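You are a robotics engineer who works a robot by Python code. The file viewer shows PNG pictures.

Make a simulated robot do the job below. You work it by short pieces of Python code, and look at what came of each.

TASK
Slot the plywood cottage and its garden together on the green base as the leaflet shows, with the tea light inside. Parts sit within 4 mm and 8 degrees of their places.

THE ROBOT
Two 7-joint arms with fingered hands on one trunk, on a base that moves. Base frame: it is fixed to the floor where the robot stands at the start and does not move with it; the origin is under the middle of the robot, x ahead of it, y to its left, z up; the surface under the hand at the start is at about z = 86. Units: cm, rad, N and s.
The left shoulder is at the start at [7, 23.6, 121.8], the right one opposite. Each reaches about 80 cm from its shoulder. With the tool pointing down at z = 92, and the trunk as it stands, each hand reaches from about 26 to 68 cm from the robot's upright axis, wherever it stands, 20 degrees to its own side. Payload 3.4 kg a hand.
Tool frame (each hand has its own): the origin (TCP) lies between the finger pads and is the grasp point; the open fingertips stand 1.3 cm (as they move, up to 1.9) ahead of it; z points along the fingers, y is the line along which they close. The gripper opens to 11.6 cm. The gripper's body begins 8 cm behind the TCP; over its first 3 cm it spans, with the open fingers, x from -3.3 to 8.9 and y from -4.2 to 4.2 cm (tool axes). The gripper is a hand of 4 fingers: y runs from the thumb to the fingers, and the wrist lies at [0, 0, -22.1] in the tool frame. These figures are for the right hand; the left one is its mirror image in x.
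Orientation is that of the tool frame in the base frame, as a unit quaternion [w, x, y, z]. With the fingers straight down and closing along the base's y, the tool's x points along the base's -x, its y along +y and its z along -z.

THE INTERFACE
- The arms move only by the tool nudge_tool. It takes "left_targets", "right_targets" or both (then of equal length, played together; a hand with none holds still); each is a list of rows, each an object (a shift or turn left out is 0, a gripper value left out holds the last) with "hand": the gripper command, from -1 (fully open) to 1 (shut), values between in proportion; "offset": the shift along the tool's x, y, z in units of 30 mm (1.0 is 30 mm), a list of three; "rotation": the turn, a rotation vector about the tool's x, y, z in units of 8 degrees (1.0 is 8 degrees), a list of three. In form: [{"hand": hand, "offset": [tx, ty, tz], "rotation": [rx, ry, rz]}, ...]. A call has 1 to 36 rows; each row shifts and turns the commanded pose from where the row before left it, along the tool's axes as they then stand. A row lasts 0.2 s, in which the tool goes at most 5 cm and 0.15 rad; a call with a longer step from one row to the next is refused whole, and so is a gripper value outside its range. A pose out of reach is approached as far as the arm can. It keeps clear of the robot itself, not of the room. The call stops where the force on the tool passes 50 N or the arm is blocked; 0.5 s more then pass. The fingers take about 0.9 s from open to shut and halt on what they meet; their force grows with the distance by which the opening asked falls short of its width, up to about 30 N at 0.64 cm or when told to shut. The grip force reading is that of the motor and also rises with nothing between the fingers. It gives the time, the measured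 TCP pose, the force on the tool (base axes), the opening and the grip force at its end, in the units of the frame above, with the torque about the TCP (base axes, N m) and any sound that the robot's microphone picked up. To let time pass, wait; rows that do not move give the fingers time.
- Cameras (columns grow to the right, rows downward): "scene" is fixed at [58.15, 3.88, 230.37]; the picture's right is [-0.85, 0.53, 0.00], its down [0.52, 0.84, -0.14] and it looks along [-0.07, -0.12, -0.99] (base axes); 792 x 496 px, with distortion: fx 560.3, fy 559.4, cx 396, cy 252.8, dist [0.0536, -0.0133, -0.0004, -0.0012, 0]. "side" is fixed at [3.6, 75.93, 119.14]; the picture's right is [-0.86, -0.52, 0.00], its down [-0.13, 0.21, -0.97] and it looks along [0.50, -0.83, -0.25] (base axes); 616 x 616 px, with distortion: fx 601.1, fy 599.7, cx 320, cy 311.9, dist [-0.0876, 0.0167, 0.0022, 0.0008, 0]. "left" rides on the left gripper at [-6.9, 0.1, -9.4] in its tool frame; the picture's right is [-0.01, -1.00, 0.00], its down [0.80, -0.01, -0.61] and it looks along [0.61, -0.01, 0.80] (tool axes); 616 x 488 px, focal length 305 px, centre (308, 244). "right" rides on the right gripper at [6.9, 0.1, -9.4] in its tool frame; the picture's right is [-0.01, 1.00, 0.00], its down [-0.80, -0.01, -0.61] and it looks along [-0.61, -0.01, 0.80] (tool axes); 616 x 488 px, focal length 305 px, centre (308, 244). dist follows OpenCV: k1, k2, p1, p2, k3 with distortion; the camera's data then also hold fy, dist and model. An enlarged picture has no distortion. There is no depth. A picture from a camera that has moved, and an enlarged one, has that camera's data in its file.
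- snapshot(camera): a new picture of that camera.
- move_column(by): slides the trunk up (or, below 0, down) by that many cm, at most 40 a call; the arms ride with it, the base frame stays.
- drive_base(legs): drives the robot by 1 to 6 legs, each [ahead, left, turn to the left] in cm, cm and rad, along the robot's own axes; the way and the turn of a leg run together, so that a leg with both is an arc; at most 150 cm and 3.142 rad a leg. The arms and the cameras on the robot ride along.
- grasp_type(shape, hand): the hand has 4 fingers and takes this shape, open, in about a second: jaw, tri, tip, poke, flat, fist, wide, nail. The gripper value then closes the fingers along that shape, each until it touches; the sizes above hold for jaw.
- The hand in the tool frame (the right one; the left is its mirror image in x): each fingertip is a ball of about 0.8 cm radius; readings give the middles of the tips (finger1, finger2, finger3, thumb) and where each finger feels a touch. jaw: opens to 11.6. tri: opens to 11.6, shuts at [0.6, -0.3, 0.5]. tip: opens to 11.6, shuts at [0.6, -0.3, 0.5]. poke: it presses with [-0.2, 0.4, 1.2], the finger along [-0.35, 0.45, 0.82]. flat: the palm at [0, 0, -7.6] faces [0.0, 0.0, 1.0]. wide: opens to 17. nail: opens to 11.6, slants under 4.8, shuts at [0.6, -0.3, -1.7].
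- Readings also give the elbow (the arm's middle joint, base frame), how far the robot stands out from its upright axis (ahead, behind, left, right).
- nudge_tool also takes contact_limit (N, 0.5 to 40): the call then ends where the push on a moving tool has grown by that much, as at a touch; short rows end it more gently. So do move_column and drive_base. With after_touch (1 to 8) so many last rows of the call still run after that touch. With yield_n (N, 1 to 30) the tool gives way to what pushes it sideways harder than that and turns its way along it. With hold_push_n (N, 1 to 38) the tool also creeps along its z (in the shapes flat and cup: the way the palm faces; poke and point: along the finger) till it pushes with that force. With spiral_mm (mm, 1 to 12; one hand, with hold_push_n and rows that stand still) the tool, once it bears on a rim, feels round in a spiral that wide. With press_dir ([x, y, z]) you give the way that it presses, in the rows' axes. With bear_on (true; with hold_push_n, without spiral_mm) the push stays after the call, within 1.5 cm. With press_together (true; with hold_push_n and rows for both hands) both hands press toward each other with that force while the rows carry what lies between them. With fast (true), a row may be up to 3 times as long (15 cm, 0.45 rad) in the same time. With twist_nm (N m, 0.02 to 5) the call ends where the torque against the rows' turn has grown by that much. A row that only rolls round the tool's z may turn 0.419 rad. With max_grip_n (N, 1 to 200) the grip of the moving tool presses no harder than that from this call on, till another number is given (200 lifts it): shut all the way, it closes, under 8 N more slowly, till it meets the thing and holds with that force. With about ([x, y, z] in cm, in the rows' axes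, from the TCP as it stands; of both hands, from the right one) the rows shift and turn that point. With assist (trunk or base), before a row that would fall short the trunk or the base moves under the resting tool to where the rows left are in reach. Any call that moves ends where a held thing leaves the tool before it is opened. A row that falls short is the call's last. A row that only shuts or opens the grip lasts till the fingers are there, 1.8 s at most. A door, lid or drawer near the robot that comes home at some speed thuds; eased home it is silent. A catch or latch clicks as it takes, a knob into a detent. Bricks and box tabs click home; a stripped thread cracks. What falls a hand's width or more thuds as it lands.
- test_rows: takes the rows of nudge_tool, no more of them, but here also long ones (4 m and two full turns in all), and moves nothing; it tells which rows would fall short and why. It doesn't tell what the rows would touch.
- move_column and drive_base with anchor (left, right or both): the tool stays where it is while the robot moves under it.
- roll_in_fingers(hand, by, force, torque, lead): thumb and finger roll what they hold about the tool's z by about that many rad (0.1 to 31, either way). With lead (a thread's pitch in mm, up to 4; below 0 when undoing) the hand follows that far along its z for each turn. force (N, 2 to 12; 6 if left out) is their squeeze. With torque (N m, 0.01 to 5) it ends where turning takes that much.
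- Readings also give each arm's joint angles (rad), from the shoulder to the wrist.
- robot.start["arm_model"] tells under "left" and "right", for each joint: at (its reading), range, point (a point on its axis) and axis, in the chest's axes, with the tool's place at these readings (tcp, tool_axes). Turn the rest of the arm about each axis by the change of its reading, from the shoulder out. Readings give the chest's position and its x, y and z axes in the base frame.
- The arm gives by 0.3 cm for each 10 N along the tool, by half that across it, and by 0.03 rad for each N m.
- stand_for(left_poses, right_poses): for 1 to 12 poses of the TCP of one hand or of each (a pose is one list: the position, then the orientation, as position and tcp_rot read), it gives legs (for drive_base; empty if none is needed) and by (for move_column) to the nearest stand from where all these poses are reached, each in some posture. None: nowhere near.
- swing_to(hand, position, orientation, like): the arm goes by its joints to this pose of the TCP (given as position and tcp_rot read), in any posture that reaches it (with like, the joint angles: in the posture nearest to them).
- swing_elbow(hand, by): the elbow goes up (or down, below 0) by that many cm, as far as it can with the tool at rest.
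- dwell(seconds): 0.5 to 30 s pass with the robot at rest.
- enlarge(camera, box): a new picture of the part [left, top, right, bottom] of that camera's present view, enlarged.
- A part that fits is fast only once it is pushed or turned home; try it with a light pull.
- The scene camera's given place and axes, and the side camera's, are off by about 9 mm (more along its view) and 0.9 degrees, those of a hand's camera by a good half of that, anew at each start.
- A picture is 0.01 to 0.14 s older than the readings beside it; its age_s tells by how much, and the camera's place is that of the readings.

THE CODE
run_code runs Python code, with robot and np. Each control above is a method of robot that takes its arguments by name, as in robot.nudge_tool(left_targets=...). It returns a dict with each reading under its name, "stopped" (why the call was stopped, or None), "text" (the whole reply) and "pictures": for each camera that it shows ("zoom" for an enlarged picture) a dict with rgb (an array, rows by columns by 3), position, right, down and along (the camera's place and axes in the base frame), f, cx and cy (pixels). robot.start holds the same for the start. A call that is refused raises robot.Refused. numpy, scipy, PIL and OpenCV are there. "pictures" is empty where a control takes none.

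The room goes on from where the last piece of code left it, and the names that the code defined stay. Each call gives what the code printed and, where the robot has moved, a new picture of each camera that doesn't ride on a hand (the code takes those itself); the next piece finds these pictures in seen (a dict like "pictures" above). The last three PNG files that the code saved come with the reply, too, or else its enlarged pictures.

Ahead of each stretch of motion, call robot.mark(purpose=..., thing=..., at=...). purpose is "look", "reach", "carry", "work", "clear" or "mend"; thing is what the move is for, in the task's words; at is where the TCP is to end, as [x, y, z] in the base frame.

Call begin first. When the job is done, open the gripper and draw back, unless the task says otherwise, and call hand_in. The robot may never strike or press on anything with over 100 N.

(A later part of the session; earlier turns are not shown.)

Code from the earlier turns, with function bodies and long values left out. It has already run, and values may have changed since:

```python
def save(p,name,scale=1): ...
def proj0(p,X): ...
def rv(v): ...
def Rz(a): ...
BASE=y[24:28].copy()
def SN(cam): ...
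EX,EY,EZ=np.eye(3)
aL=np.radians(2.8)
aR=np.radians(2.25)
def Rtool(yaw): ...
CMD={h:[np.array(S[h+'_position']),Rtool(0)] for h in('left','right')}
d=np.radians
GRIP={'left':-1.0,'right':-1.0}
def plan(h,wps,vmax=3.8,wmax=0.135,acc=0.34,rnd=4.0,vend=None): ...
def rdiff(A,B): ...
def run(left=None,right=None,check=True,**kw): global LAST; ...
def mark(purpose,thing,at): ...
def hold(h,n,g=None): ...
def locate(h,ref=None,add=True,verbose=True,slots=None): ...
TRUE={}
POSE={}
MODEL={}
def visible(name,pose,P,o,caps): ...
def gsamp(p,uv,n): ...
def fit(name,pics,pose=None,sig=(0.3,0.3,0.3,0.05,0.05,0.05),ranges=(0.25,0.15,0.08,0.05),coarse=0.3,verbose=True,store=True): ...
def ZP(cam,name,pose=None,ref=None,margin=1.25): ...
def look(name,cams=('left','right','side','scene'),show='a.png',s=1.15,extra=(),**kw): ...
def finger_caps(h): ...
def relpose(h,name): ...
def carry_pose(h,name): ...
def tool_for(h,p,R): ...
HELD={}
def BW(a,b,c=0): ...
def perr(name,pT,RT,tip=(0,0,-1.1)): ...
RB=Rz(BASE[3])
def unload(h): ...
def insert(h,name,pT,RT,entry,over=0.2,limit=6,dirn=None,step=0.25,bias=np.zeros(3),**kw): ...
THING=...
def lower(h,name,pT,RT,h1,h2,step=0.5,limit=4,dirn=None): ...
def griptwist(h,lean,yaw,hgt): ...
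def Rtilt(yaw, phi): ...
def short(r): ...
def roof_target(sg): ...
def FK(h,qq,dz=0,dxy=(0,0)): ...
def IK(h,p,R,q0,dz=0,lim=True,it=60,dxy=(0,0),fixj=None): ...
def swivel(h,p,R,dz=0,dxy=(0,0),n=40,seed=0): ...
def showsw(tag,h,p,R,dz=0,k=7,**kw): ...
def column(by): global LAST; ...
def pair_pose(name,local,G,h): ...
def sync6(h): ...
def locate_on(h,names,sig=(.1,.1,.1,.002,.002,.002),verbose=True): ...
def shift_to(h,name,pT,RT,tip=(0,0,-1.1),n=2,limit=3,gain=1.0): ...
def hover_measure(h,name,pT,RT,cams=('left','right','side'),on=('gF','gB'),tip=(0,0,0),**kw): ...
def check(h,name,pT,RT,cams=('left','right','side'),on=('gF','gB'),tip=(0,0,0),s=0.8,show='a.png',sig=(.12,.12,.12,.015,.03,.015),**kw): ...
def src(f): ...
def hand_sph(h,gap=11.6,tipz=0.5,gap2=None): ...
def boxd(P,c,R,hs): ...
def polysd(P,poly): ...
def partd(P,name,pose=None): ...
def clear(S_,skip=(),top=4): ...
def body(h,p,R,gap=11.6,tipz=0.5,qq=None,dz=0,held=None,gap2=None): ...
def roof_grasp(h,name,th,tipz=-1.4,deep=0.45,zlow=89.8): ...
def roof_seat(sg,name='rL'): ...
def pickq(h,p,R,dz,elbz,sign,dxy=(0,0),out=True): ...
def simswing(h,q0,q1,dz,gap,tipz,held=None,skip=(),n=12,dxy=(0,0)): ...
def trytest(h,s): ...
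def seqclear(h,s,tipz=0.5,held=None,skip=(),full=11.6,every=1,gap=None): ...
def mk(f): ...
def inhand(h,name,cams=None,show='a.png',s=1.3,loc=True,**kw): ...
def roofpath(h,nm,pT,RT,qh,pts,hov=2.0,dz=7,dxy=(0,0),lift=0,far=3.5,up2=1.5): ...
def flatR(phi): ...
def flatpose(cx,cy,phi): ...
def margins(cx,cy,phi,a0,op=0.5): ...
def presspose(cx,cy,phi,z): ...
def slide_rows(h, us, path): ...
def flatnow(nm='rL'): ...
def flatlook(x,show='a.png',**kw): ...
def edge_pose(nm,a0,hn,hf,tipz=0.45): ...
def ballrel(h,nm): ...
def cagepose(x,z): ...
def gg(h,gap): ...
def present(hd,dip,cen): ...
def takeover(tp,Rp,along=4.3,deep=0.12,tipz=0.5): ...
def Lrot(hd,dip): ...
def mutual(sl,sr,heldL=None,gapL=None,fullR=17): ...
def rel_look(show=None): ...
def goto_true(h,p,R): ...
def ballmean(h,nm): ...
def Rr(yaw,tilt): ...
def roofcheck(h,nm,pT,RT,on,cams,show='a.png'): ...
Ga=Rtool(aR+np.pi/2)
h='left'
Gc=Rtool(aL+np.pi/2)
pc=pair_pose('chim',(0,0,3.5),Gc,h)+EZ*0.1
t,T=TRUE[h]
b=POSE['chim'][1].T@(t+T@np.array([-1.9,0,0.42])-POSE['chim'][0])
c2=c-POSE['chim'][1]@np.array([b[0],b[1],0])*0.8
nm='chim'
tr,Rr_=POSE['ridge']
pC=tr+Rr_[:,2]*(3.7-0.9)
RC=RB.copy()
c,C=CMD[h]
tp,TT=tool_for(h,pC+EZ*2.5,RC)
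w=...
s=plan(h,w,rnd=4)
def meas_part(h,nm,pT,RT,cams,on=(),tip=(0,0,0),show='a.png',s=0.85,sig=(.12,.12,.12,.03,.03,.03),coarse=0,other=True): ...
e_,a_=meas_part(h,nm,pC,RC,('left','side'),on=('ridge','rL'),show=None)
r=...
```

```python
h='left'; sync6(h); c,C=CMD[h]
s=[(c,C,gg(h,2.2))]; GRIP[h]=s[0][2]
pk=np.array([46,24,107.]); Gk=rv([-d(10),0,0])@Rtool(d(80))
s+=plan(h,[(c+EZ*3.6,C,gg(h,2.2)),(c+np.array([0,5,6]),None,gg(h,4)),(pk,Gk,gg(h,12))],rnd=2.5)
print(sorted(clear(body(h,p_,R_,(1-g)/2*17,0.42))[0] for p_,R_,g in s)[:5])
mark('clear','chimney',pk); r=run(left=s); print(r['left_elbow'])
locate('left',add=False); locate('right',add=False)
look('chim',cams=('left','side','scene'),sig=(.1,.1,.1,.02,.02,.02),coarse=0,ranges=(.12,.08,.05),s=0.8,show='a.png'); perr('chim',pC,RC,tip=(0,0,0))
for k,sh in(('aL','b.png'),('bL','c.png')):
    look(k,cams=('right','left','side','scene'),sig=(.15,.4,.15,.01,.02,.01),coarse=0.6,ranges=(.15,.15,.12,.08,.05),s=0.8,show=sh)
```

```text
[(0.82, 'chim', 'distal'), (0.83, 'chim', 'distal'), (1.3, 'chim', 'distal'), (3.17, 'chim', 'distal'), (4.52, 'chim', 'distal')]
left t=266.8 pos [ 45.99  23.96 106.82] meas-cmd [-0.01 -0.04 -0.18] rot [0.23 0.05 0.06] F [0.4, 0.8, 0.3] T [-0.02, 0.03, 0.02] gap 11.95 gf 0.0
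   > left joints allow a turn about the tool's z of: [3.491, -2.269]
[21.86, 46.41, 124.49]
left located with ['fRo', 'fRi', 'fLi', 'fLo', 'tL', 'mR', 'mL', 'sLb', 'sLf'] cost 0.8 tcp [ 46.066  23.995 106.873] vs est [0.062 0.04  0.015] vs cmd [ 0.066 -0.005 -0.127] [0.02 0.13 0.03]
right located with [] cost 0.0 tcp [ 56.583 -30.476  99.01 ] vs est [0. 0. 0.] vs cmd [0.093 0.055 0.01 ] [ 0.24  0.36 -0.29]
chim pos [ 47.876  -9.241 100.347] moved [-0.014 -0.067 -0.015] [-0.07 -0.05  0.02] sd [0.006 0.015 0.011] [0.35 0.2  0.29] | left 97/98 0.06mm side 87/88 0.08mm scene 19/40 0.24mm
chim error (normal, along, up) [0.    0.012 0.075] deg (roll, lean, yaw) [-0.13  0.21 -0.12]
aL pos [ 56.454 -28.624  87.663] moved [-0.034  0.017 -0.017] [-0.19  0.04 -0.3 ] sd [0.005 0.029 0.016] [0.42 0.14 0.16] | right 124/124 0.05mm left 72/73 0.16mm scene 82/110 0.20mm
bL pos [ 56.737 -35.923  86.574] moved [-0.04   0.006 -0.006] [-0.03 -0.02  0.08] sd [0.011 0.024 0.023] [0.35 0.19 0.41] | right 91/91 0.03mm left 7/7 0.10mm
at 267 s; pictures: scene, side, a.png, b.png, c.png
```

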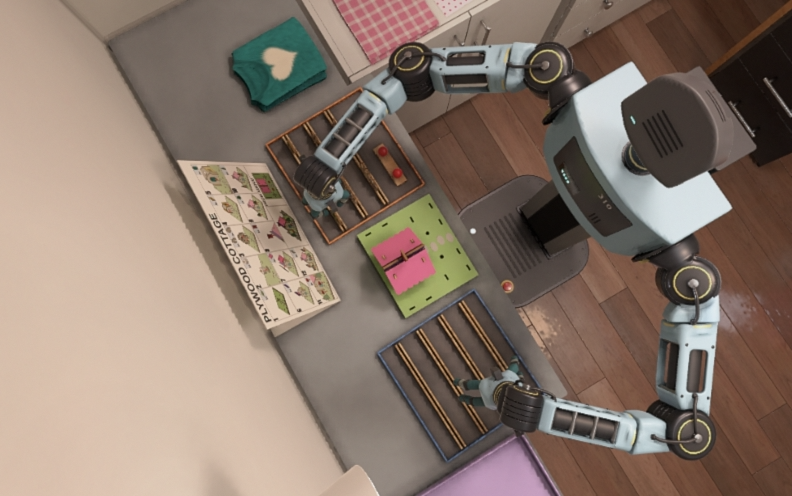

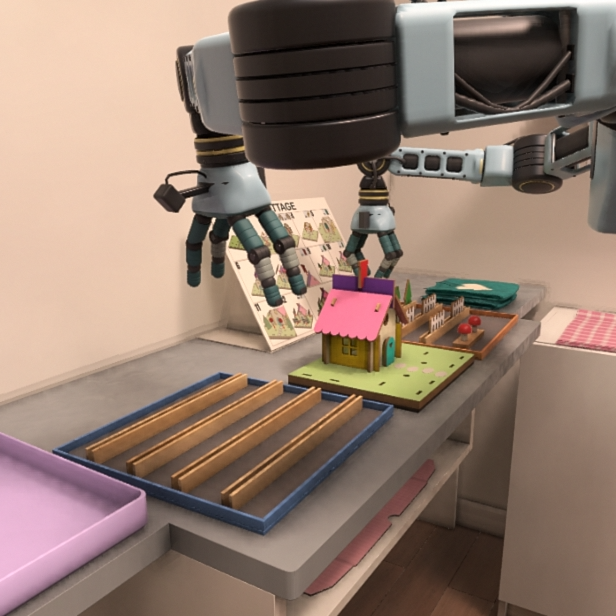

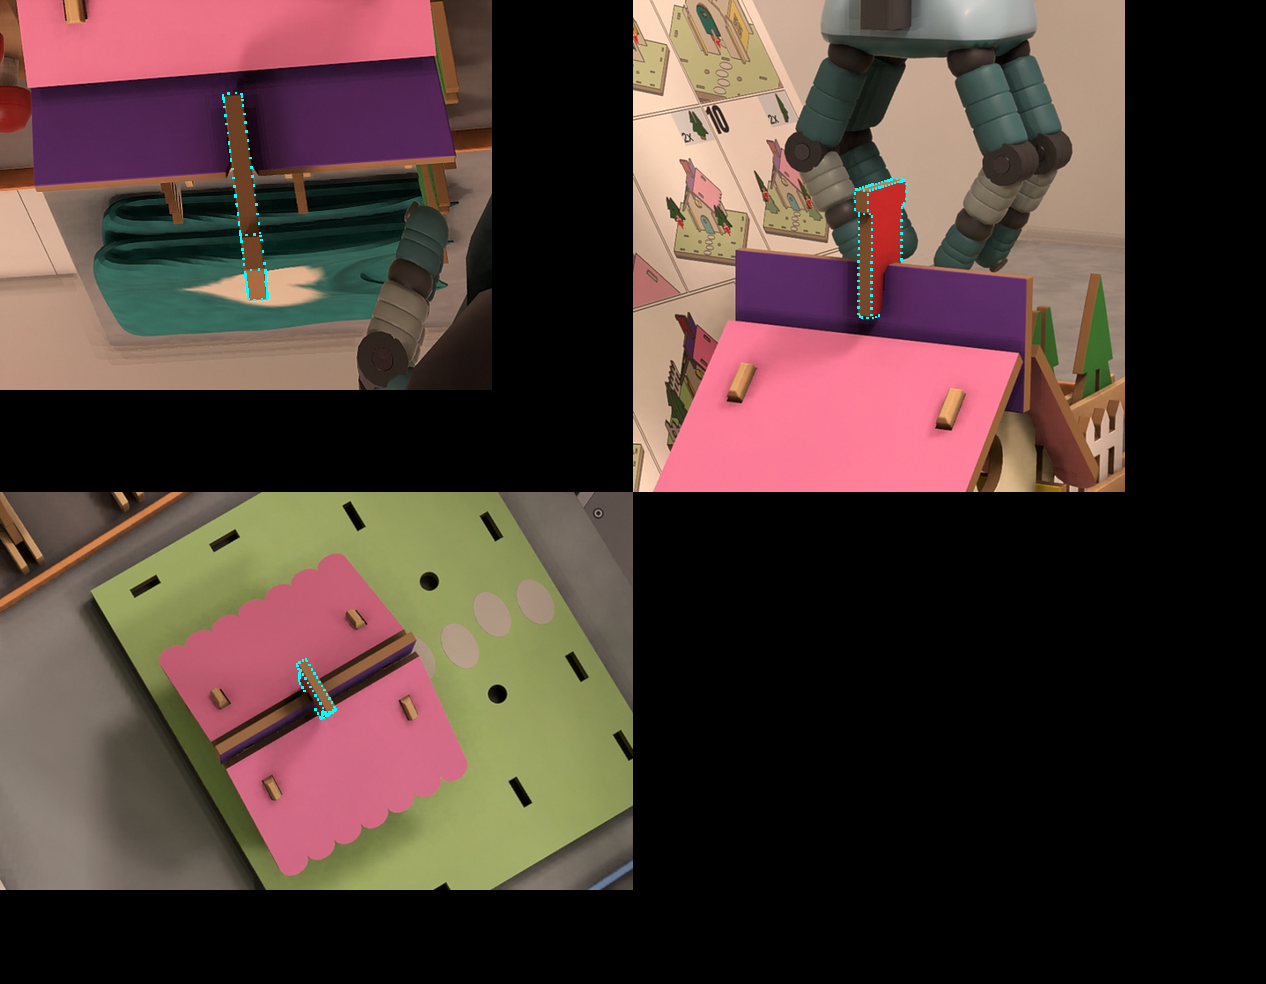

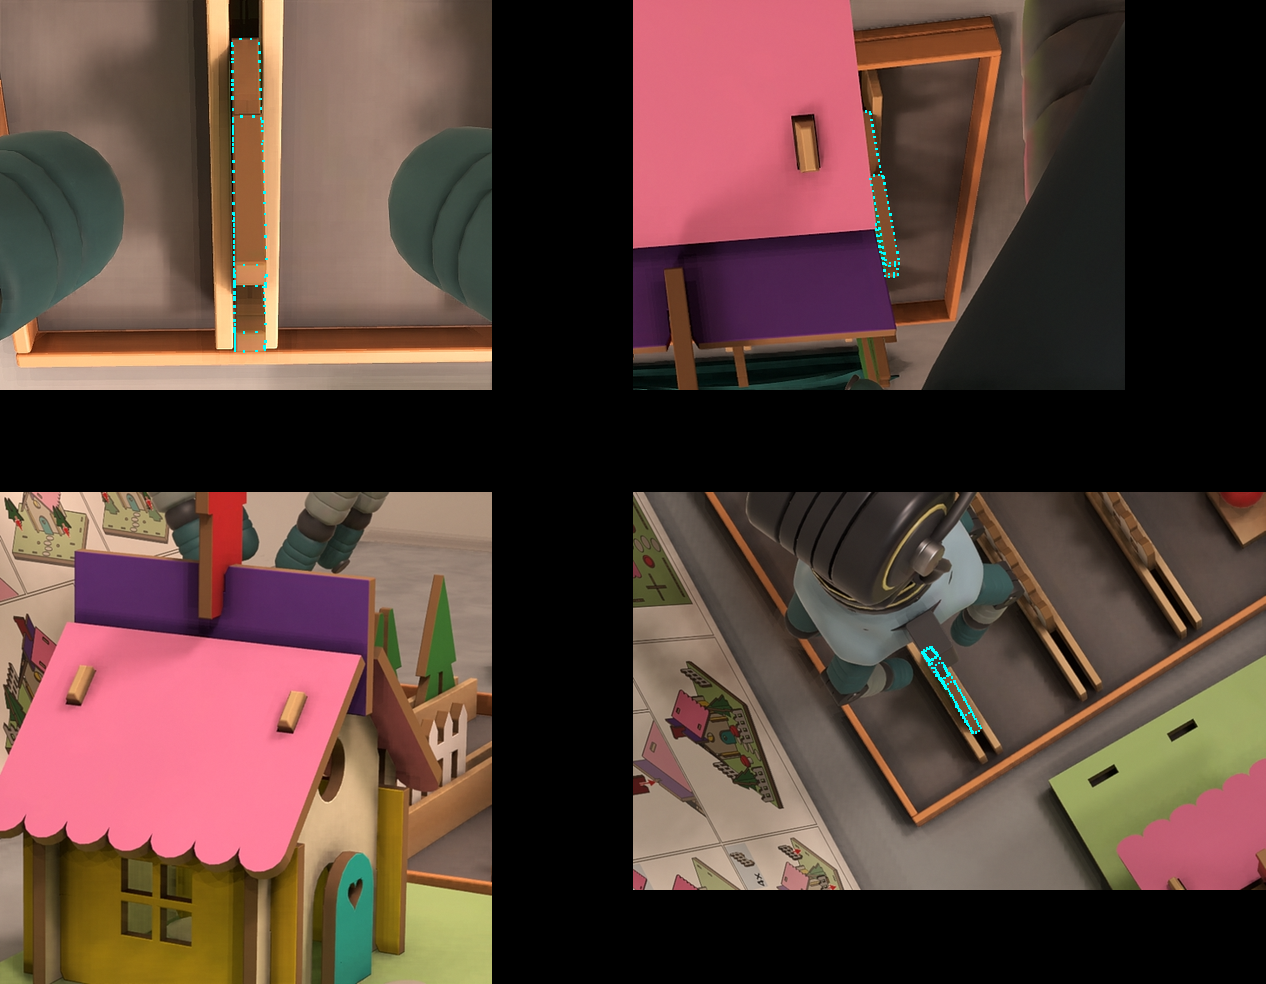

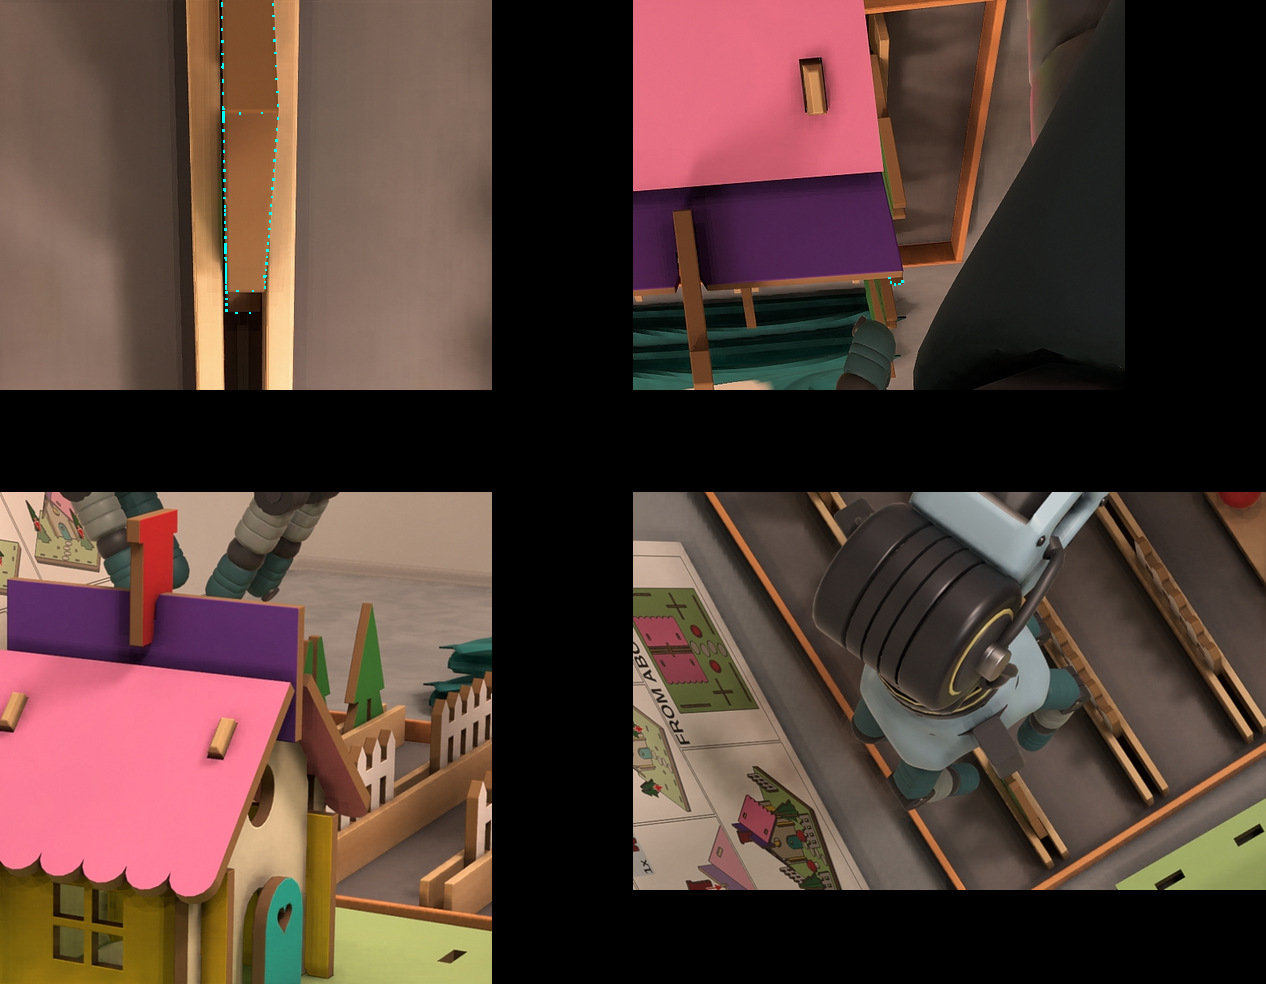

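```python
def pair2(pose,local,G,sx): t,R=pose; return t+R@np.array(local,float)-G@np.array([sx*1.9,0,0.42])
SEAT={'aL':(BW(-8,-8.8,0),RB),'aR':(BW(-8,8.8,0),RB)}
THING.update(aL='tree half, slot up',aR='tree half, slot up',bL='tree half, slot down',bR='tree half, slot down')
for k in('aR','bR'): look(k,cams=('side','scene'),sig=(.1,.3,.1,.01,.02,.01),coarse=0.3,ranges=(.15,.12,.08,.05),show=None)
h='right'
for k,sx in(('aL',-1),('aR',1)):
    p_=pair2(POSE[k],(0,0,2.35),Ga,sx); print(k,p_,clear(body(h,p_,Ga,2.0,0.42),skip=(k,),top=3),clear(body(h,p_,Ga,0,0.42),skip=(k,),top=2))
    G_=Rtool(BASE[3]+np.pi/2); p_=pair2(SEAT[k],(0,0,2.35),G_,sx); print('   seat',p_,clear(body(h,p_,G_,2.0,0.42),skip=(k,),top=3))
nm='aL'; pg=pair2(POSE[nm],(0,0,2.35),Ga,-1)+EZ*0.08
s=plan(h,[(pg+EZ*5,Ga,gg(h,2.2)),(pg,Ga,gg(h,2.0))],vmax=2.5); mark('reach',THING[nm],pg); r=run(right=s)
def pinch(h,nm,sx,want,cams,force=10,show='a.png',gain=0.8,pre=1.2,sig=(.1,.1,.1,.01,.02,.02)):
    """measure at the grip pose, correct, shut; sx=+-1: one pair, 0: both"""
    locate(h,add=False,verbose=False); look(nm,cams=cams,sig=sig,coarse=0,ranges=(.15,.12,.08,.05),show=None)
    t,T=TRUE[h]; b=POSE[nm][1].T@(t+T@np.array([sx*1.9,0,0.42])-POSE[nm][0]); e=b-np.array(want); print('grip point',b)
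    c,C=CMD[h]; c2=c-POSE[nm][1]@(e*np.array([1,1,abs(e[2])>0.15]))*gain; mark('reach',THING[nm],c2)
    r=run(**{h:[(c2,C,gg(h,pre)),(c2,C,1.0)]},max_grip_n=force)
    for _ in range(2):
        if r[h+'_gripper_force']<0.75*force: r=run(**{h:hold(h,1,1.0)})
    print(r[h+'_fingertips']); locate(h,add=False,verbose=False)
    look(nm,cams=cams,sig=(.1,.1,.1,.02,.04,.04),coarse=0,ranges=(.12,.08,.05),s=1.0,show=show); HELD[h]=relpose(h,nm); print(HELD[h][0],HELD[h][1].round(3).tolist()); return r
r=pinch(h,nm,-1,(0,0,2.35),('right',))
```

```text
aR pos [ 57.046 -43.279  87.656] moved [-0.019 -0.012 -0.024] [0.06 0.02 0.01] sd [0.072 0.181 0.043] [0.51 0.55 0.45] | side 54/54 0.10mm
bR pos [ 57.266 -50.494  86.582] moved [-0.048  0.059  0.001] [ 0.2   0.52 -0.13] sd [0.012 0.038 0.026] [0.47 0.24 0.34] | side 101/105 0.08mm scene 88/104 0.14mm
aL [ 56.53  -30.515  90.433] [(0.95, 'railR0', 'distal'), (1.31, 'bL', 'distal'), (1.79, 'trayR', 'distal')] [(0.69, 'railR0', 'distal'), (0.74, 'bL', 'distal')]
   seat [ 39.855 -19.907  90.7  ] [(0.93, 'rR', 'prox'), (1.53, 'base', 'distal'), (2.08, 'gF', 'prox')]
aR [ 56.972 -41.383  90.426] [(0.95, 'railR0', 'distal'), (1.34, 'bL', 'distal'), (1.79, 'trayR', 'distal')] [(0.69, 'railR0', 'distal'), (0.79, 'bL', 'distal')]
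   seat [39.886  1.493 90.7  ] [(1.0, 'rL', 'prox'), (1.49, 'ridge', 'cam'), (1.53, 'base', 'distal')]
right t=268.8 pos [ 56.55 -30.41  90.67] meas-cmd [0.02  0.105 0.157] rot [ 0.32  0.33 -0.31] F [0.1, 0.9, -1.1] T [0.04, -0.01, 0.01] gap 1.95 gf 0.0
   > right joints allow a turn about the tool's z of: [2.793, -3.316]
aL pos [ 56.487 -28.598  87.677] moved [0.03  0.024 0.014] [ 0.02 -0.09 -0.23] sd [0.009 0.046 0.053] [0.5  0.22 0.27] | right 146/146 0.10mm
grip point [-0.006  0.109  2.564]
right t=270.3 pos [ 56.66 -30.63  90.39] meas-cmd [ 0.123 -0.028  0.048] rot [ 0.32  0.33 -0.31] F [-0.6, -0.2, -0.6] T [0.01, -0.01, 0.01] gap 0.15 gf 10.2
   > right_touch: [-, [-1.92, 0.13, 0.35], [-1.92, -0.32, 0.28], -]
   > right joints allow a turn about the tool's z of: [2.793, -3.316]
[[1.85, 0.59, 0.28], [-1.95, 0.73, 0.43], [-1.88, -0.93, 0.38], [1.81, -0.57, 0.37]]
aL pos [ 56.459 -28.594  87.645] moved [-0.064  0.001 -0.033] [ 0.06 -0.83  2.29] sd [0.018 0.063 0.06 ] [1.08 0.4  0.37] | right 66/128 0.18mm
[-1.948  0.135  2.812] [[-0.036, -0.999, -0.006], [-0.999, 0.035, 0.021], [-0.021, 0.007, -1.0]]
at 270 s; pictures: scene, side, a.png
```

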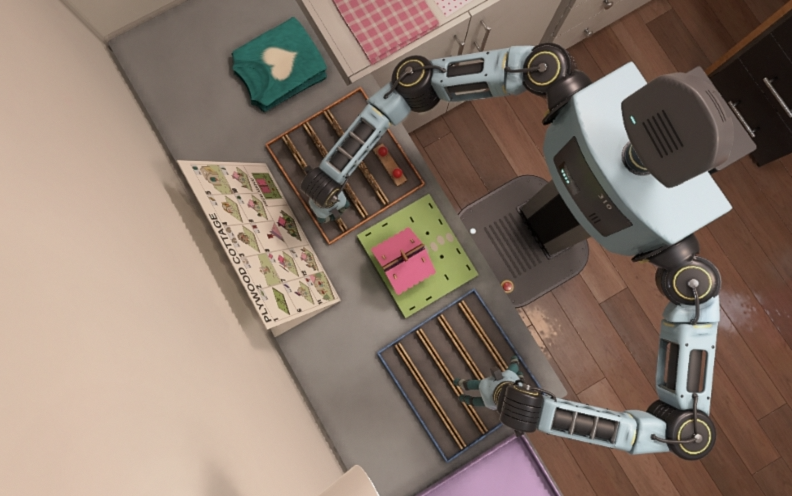

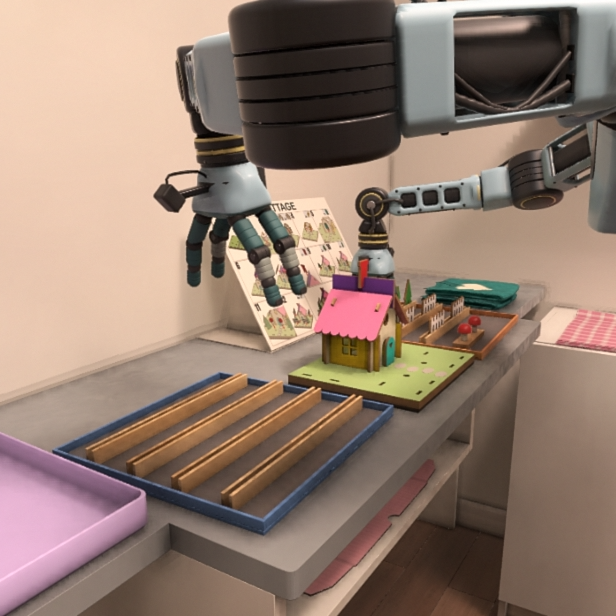

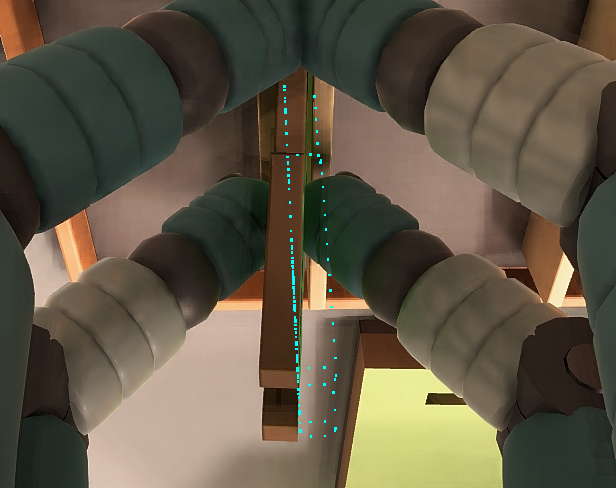

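```python
def score(name,pose,pics,vis):
    t,R=pose; m=MODEL[name]; sc=0; n_=0
    for p,idx in zip(pics,vis):
        if not len(idx): continue
        P=t+m.pts[idx]@R.T; uv=proj0(p,P); e=proj0(p,P+(m.tan[idx]@R.T)*0.01)-uv; ln=np.linalg.norm(e,axis=1); ppc=p['f']/((P-p['position'])@p['along']); Hh,W=p['rgb'].shape[:2]
        ok=(ln>0.0025*ppc)&(uv[:,0]>6)&(uv[:,0]<W-6)&(uv[:,1]>6)&(uv[:,1]<Hh-6)
        if not ok.any(): continue
        e=e[ok]/ln[ok,None]; n=np.c_[-e[:,1],e[:,0]]; o=np.linspace(-0.05,0.05,5)
        G=gsamp(p,uv[ok][:,None]+n[:,None]*(o[None]*ppc[ok][:,None])[...,None],n); sc+=np.minimum(G.max(1),6).sum(); n_+=ok.sum()
    return sc/max(n_,1)
def search(name,cams,piv,leans=np.arange(-7,7.1,1),yaws=np.arange(-4,4.1,2),dx=np.arange(-0.2,0.21,0.1),rolls=(0,)):
    pics=[p for p in (ZP(c,name,margin=1.5) for c in cams) if p is not None]; t,R=POSE[name]; piv=np.array(piv,float); c=t+R@piv; caps=finger_caps('left')+finger_caps('right')
    P=t+MODEL[name].pts@R.T; vis=[np.where(visible(name,(t,R),P,p['position'],caps))[0] for p in pics]; out=[]
    for a in leans:
        for b in yaws:
            for r_ in rolls:
                R2=R@rv(np.radians([r_,a,b]))
                for x_ in dx: ps=(c+R[:,0]*x_-R2@piv,R2); out.append((score(name,ps,pics,vis),a,b,round(float(x_),2),r_,ps))
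    out.sort(key=lambda o:-o[0]); print([(round(o[0],2),)+tuple(float(v) for v in o[1:5]) for o in out[:3]]); POSE[name]=out[0][5]
POSE['aL']=(np.array([56.6,-28.6,87.68]),Rz(aR))
search('aL',('right',),(0,0,2.35)); look('aL',cams=('right',),sig=(.1,.1,.1,.02,.03,.03),coarse=0,ranges=(.1,.08,.05),s=1.3); HELD[h]=relpose(h,'aL'); print(HELD[h][0],HELD[h][1].round(3).tolist(),rdiff(POSE['aL'][1],Rz(aR)))
def pinch(h,nm,sx,want,cams,force=10,show='a.png',gain=0.8,pre=1.2,sig=(.1,.1,.1,.01,.02,.02)):
    """measure at the grip pose, correct, shut; sx=+-1: one pair, 0: both"""
    locate(h,add=False,verbose=False); look(nm,cams=cams,sig=sig,coarse=0,ranges=(.15,.12,.08,.05),show=None)
    t,T=TRUE[h]; b=POSE[nm][1].T@(t+T@np.array([sx*1.9,0,0.42])-POSE[nm][0]); e=b-np.array(want); print('grip point',b)
    c,C=CMD[h]; c2=c-POSE[nm][1]@(e*np.array([1,1,abs(e[2])>0.15]))*gain; mark('reach',THING[nm],c2)
    r=run(**{h:[(c2,C,gg(h,pre)),(c2,C,1.0)]},max_grip_n=force)
    for _ in range(2):
        if r[h+'_gripper_force']<0.75*force: r=run(**{h:hold(h,1,1.0)})
    print(r[h+'_fingertips']); locate(h,add=False,verbose=False); search(nm,cams,want)
    look(nm,cams=cams,sig=(.1,.1,.1,.02,.03,.03),coarse=0,ranges=(.1,.08,.05),s=1.0,show=show); HELD[h]=relpose(h,nm); print(HELD[h][0],HELD[h][1].round(3).tolist()); return r
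```

```text
[(np.float64(6.0), 1.0, -4.0, 0.2, 0.0), (np.float64(5.97), 2.0, -2.0, 0.2, 0.0), (np.float64(5.92), 2.0, -4.0, 0.2, 0.0)]
aL pos [ 56.759 -28.609  87.729] moved [ 0.033 -0.021  0.048] [ 0.11  0.75 -0.73] sd [0.01  0.073 0.061] [0.94 0.3  0.3 ] | right 110/121 0.14mm
[-1.923 -0.164  2.726] [[0.078, -0.997, -0.001], [-0.997, -0.078, -0.025], [0.024, 0.003, -1.0]] [ 0.057  1.746 -4.733]
at 270 s; pictures: a.png
```

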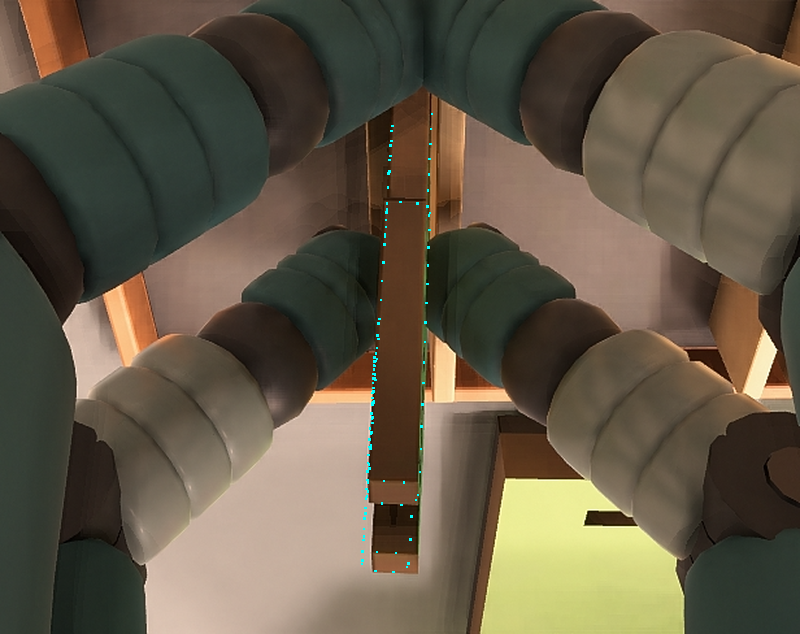

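```python
def score(name,pose,pics,vis,win=0.02,sat=14):
    t,R=pose; m=MODEL[name]; sc=0; n_=0
    for p,idx in zip(pics,vis):
        if not len(idx): continue
        P=t+m.pts[idx]@R.T; uv=proj0(p,P); e=proj0(p,P+(m.tan[idx]@R.T)*0.01)-uv; ln=np.linalg.norm(e,axis=1); ppc=p['f']/((P-p['position'])@p['along']); Hh,W=p['rgb'].shape[:2]
        ok=(ln>0.0025*ppc)&(uv[:,0]>6)&(uv[:,0]<W-6)&(uv[:,1]>6)&(uv[:,1]<Hh-6)
        if not ok.any(): continue
        e=e[ok]/ln[ok,None]; n=np.c_[-e[:,1],e[:,0]]; o=np.linspace(-win,win,3)
        G=gsamp(p,uv[ok][:,None]+n[:,None]*(o[None]*ppc[ok][:,None])[...,None],n); sc+=np.minimum(G.max(1),sat).sum(); n_+=ok.sum()
    return sc/max(n_,1)
def search(name,cams,piv,leans=(-5,-2.5,0,2.5,5),dx=(-0.2,0,0.2),sig=(.12,.1,.1,.015,.05,.03)):
    pics=[p for p in (ZP(c,name,margin=1.5) for c in cams) if p is not None]; t,R=POSE[name]; piv=np.array(piv,float); c=t+R@piv; caps=finger_caps('left')+finger_caps('right'); out=[]
    for a in leans:
        for x_ in dx:
            R2=R@rv(np.radians([0,a,0])); POSE[name]=(c+R[:,0]*x_-R2@piv,R2)
            fit(name,pics,sig=sig,coarse=0,ranges=(.15,.1,.06),verbose=False); ps=POSE[name]
            P=ps[0]+MODEL[name].pts@ps[1].T; vis=[np.where(visible(name,ps,P,p['position'],caps))[0] for p in pics]
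            w=R.T@rdiff(ps[1],R); out.append((score(name,ps,pics,vis)-0.02*(w[2]**2),w.round(1),ps))
    out.sort(key=lambda o:-o[0]); print([(round(float(o[0]),2),o[1].tolist()) for o in out[:4]]); POSE[name]=out[0][2]
POSE['aL']=(np.array([56.6,-28.6,87.68]),Rz(aR))
import time; t0_=time.time(); search('aL',('right',),(0,0,2.35)); print(time.time()-t0_)
look('aL',cams=('right',),sig=(.1,.1,.1,.02,.03,.03),coarse=0,ranges=(.08,.05),s=1.3); HELD[h]=relpose(h,'aL'); print(HELD[h][0],HELD[h][1].round(3).tolist(),rdiff(POSE['aL'][1],Rz(aR)))
```

```text
[(13.69, [0.1, 3.2, -0.5]), (13.68, [-0.0, 3.7, -0.3]), (13.67, [0.0, 3.4, -0.6]), (13.52, [0.1, 2.6, -1.1])]
2.9107110500335693
aL pos [ 56.547 -28.627  87.75 ] moved [-0.003 -0.02   0.022] [ 0.14 -0.09 -0.17] sd [0.008 0.067 0.057] [0.93 0.23 0.25] | right 127/127 0.09mm
[-1.913  0.049  2.706] [[0.006, -1.0, -0.001], [-0.999, -0.006, -0.049], [0.049, 0.002, -0.999]] [ 0.062  3.162 -0.623]
at 270 s; pictures: a.png
```

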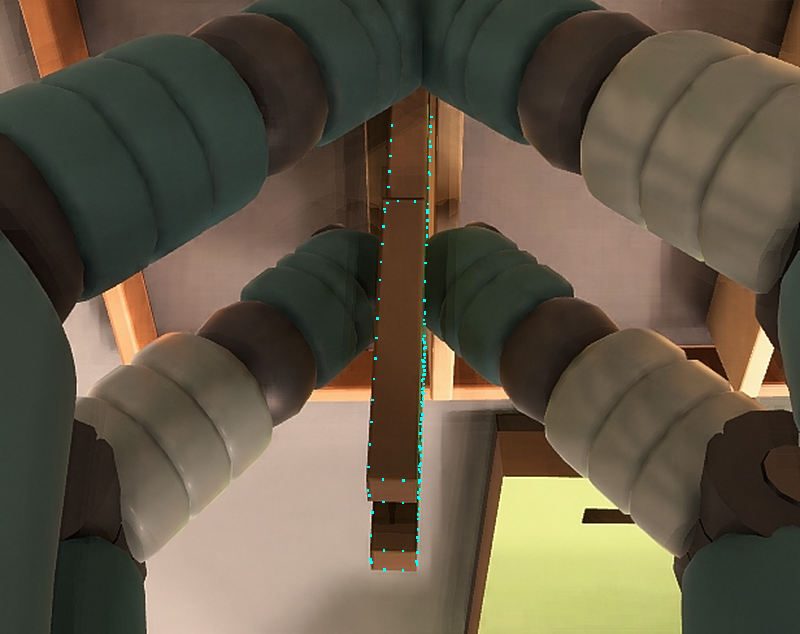

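```python
def carry2(h,nm,pT,RT,hov,vias,lift=3.0,down=4.0,gap=0,minc=0.5,**kw):
    c,C=CMD[h]; tp,TT=tool_for(h,pT+EZ*hov,RT)
    w=[(c+EZ*lift,C,None)]+[(np.array(v[0],float),v[1],None) if isinstance(v,tuple) and len(v)==2 else (np.array(v,float),None,None) for v in vias]+[(tp+EZ*down,TT,None),(tp+EZ*0.25,TT,None),(tp,TT,None)]
    s=plan(h,w,rnd=3.5,**kw); cl=[(clear(body(h,p_,R_,gap,0.42,held=nm),skip=(nm,'base')+(('railR0','railR1','railR2','trayR','mush') if np.linalg.norm((p_-c)[:2])<0.5 else ()))[0],i) for i,(p_,R_,g) in enumerate(s)]
    print(len(s),sorted(cl)[:5]); assert min(cl)[0][0]>minc
    mark('carry',THING[nm],tp); return run(**{h:s})
def meas2(h,nm,pT,RT,cams,piv,tip=(0,0,-1.1),show='a.png',s=0.85,srch=True,on=()):
    locate(h,add=False)
    if on: locate_on(h,list(on),sig=(.05,.05,.05,.0012,.0012,.0012))
    carry_pose(h,nm); o='right' if h=='left' else 'left'
    if o in cams: locate(o,add=False,verbose=False)
    if srch: search(nm,cams,piv,leans=(-2.5,0,2.5),dx=(0,),sig=(.15,.15,.15,.04,.05,.04))
    look(nm,cams=cams,coarse=0,sig=(.12,.12,.12,.03,.03,.03),ranges=(.12,.08,.05),s=s,show=show); HELD[h]=relpose(h,nm); return perr(nm,pT,RT,tip=tip)
nm='aL'; pT,RT=SEAT[nm]
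r=carry2(h,nm,pT,RT,1.75,[[56.3,-30.3,98],[44,-25,98.3]],lift=3.5,down=4.5)
meas2(h,nm,pT,RT,('right','left','side','scene'),(0,0,2.35))
```

```text
13 [((0.8, 'bL', 'distal'), 0), ((1.24, 'rR', 'distal'), 12), ((1.32, 'rR', 'distal'), 11), ((1.47, 'bL', 'distal'), 1), ((1.63, 'rR', 'distal'), 10)]
right t=274.0 pos [ 39.95 -19.72  92.26] meas-cmd [ 0.168  0.204 -0.122] rot [0.15 0.64 0.05] F [0.5, -0.2, -0.1] T [0.04, 0.04, 0.0] gap 0.15 gf 9.8
   > right_touch: [-, [-1.87, 0.08, 0.4], [-1.87, -0.34, 0.36], -]
   > right joints allow a turn about the tool's z of: [2.443, -4.014]
right located with ['fLi', 'fLo', 'tL', 'mL', 'sRf', 'sRb'] cost 1.1 tcp [ 39.886 -19.71   92.433] vs est [-0.041 -0.035  0.09 ] vs cmd [0.104 0.213 0.051] [ 0.21  0.59 -0.  ]
[(12.53, [-0.4, -2.3, 0.4]), (12.53, [-0.4, -2.3, 0.4]), (7.02, [-0.0, 1.7, -0.8])]
aL pos [ 40.061 -17.83   89.738] moved [ 0.001  0.001 -0.002] [-0.   -0.03  0.01] sd [0.005 0.019 0.012] [0.36 0.14 0.15] | right 83/83 0.07mm left 122/127 0.10mm side 115/122 0.08mm scene 64/67 0.14mm
aL error (normal, along, up) [0.237 0.174 1.809] deg (roll, lean, yaw) [-0.2  -1.76  0.45]
at 274 s; pictures: scene, side, a.png
```

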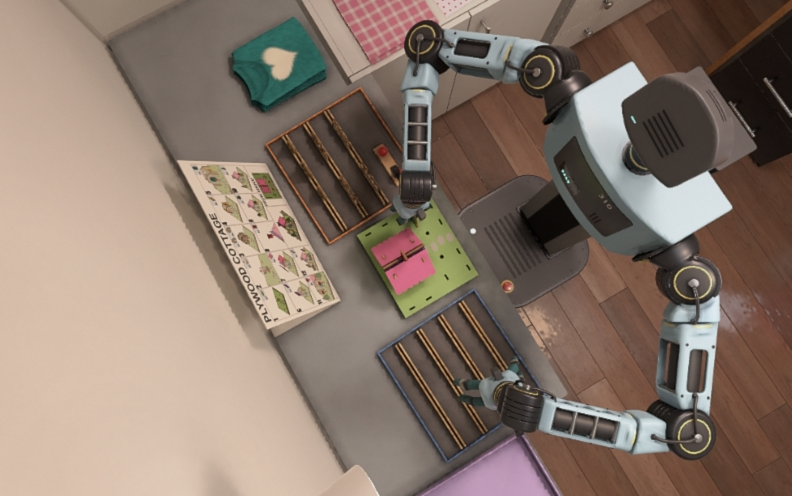

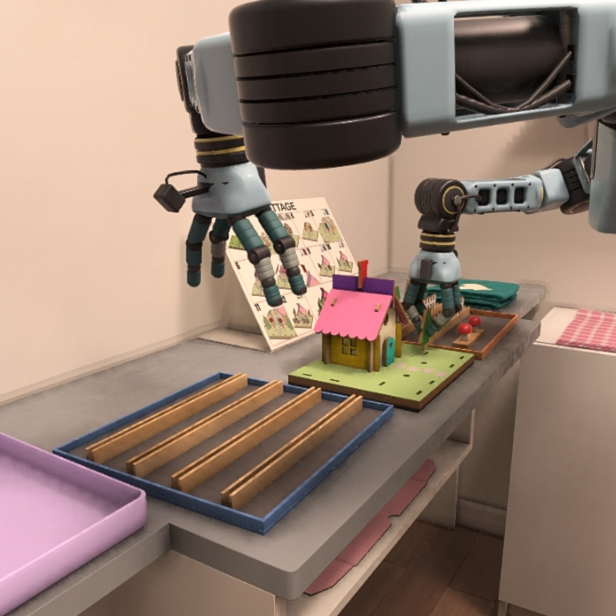

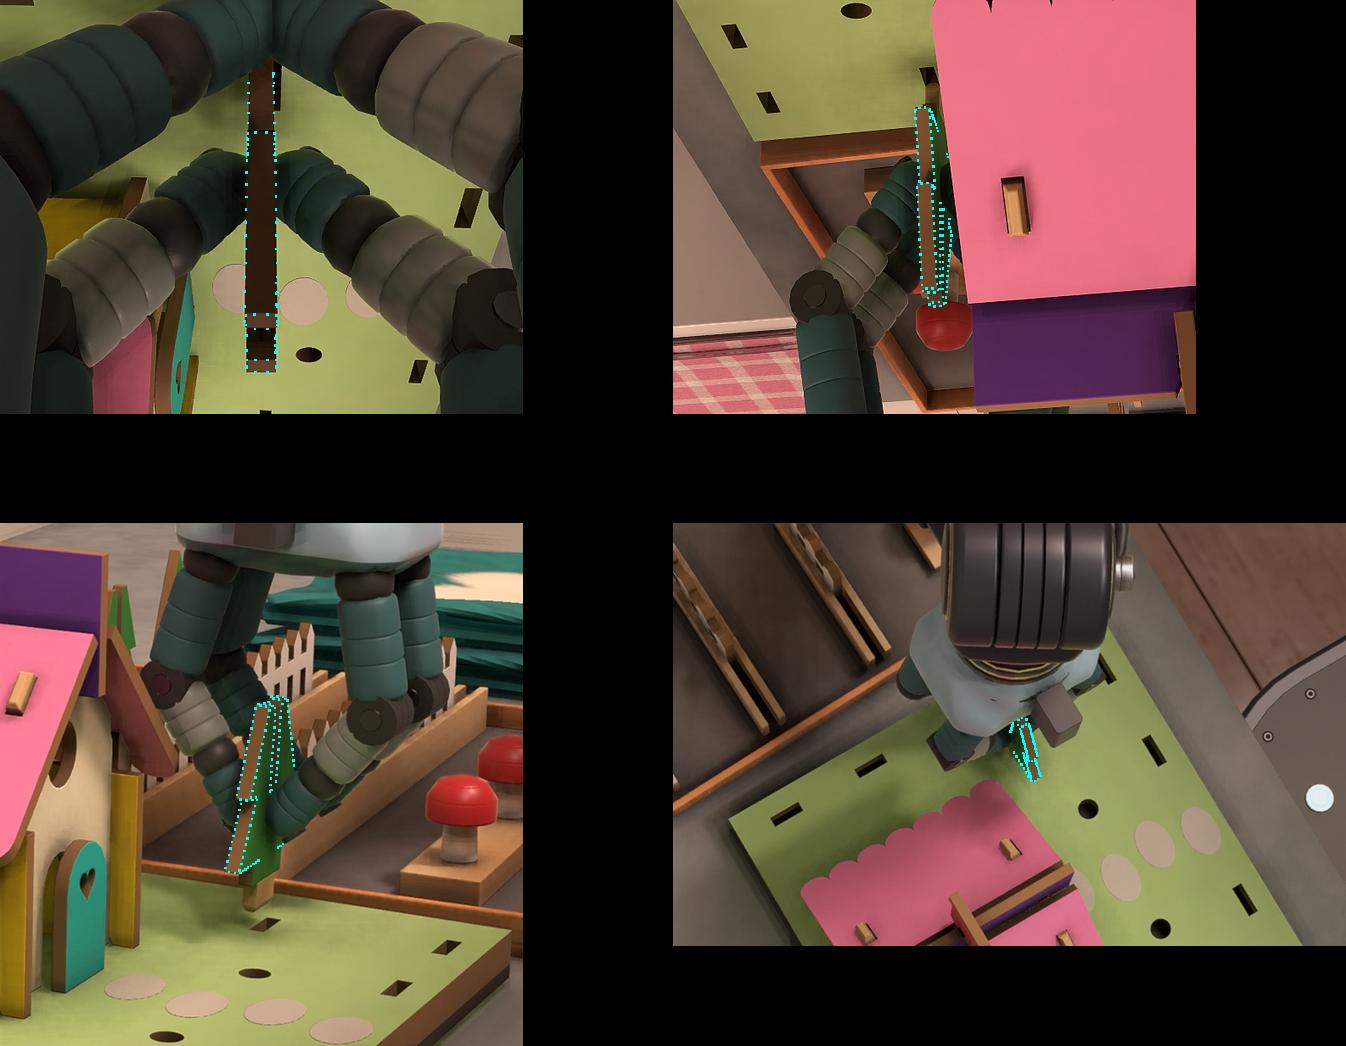

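```python
def seat(h,nm,pT,RT,cams,piv,entry=1.1,tip=(0,0,-1.1),tol=0.14,limit=5,show='a.png',on=(),over=0.25):
    hgt=(POSE[nm][0]-pT)[2]
    r=lower(h,nm,pT,RT,max(hgt-0.15,entry+0.35),entry+0.25,step=0.25,limit=3)
    e_,a_=meas2(h,nm,pT,RT,cams,piv,tip=tip,show=None,srch=False,on=on)
    if r['stopped']: print('touched early'); meas2(h,nm,pT,RT,cams,piv,tip=tip,show=show,srch=False,on=on); return r
    if max(abs(e_[0]),abs(e_[1]))>0.22:
        r=shift_to(h,nm,pT+EZ*(entry+0.2),RT,tip=tip,gain=0.8); e_,a_=meas2(h,nm,pT,RT,cams,piv,tip=tip,show=None,srch=False,on=on)
    p,R=POSE[nm]; hgt=np.clip(e_[2],entry+0.05,entry+0.3)
    r=insert(h,nm,pT,RT,hgt,over=over,limit=limit,step=0.22)
    meas2(h,nm,pT,RT,cams,piv,tip=(0,0,0),show=show,srch=False,on=on); return r
r=seat(h,nm,pT,RT,('right','left','side','scene'),(0,0,2.35))
```

```text
right t=275.3 pos [ 39.72 -19.95  91.95] meas-cmd [0.073 0.16  0.029] rot [ 0.44  0.34 -0.14] F [-0.5, -0.1, -0.8] T [-0.01, 0.01, -0.03] gap 0.15 gf 9.8
   > right_touch: [-, [-1.93, 0.11, 0.4], [-1.88, -0.35, 0.42], -]
   > right joints allow a turn about the tool's z of: [2.443, -4.014]
right located with ['fLo', 'tL', 'mL', 'sRf', 'sRb'] cost 0.5 tcp [ 39.795 -19.925  92.009] vs est [0.023 0.01  0.017] vs cmd [0.148 0.184 0.088] [ 0.38  0.29 -0.14]
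aL pos [ 39.913 -18.022  89.322] moved [-0.005  0.004 -0.001] [0.07 0.05 0.05] sd [0.006 0.02  0.012] [0.38 0.14 0.15] | right 84/84 0.06mm left 124/128 0.12mm side 117/123 0.10mm scene 57/70 0.22mm
aL error (normal, along, up) [ 0.061 -0.01   1.392] deg (roll, lean, yaw) [ 0.23 -0.25 -0.09]
right t=278.1 pos [ 39.85 -19.92  90.53] meas-cmd [0.244 0.164 0.242] rot [ 0.35  0.25 -0.23] F [0.9, 0.8, 2.2] T [0.04, 0.0, -0.01] gap 0.15 gf 10.2
STOPPED: stopped in row 10 (right hand): the force on the tool changed by as much as was asked; the commanded pose now lies on the row's line, as far along as the tool got
   > right_touch: [-, [-1.92, 0.17, 0.4], [-1.83, -0.4, 0.46], -]
   > right joints allow a turn about the tool's z of: [2.618, -4.014]
   > stopped in row 10 (right hand): the force on the tool changed by as much as was asked; the commanded pose now lies on the row's line, as far along as the tool got
right located with ['fLo', 'mL', 'sRf', 'sRb'] cost 1.6 tcp [ 39.74  -19.908  90.629] vs est [-0.104 -0.027  0.022] vs cmd [0.135 0.175 0.341] [ 0.3   0.36 -0.16]
aL pos [ 39.843 -18.043  87.976] moved [ 0.008 -0.012  0.045] [-0.27  0.12  0.3 ] sd [0.005 0.021 0.013] [0.42 0.15 0.16] | right 97/97 0.08mm left 123/128 0.11mm side 114/123 0.10mm scene 58/68 0.26mm
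aL error (normal, along, up) [-0.014 -0.036  0.046] deg (roll, lean, yaw) [-0.34  0.2   0.29]
at 278 s; pictures: scene, side, a.png
```

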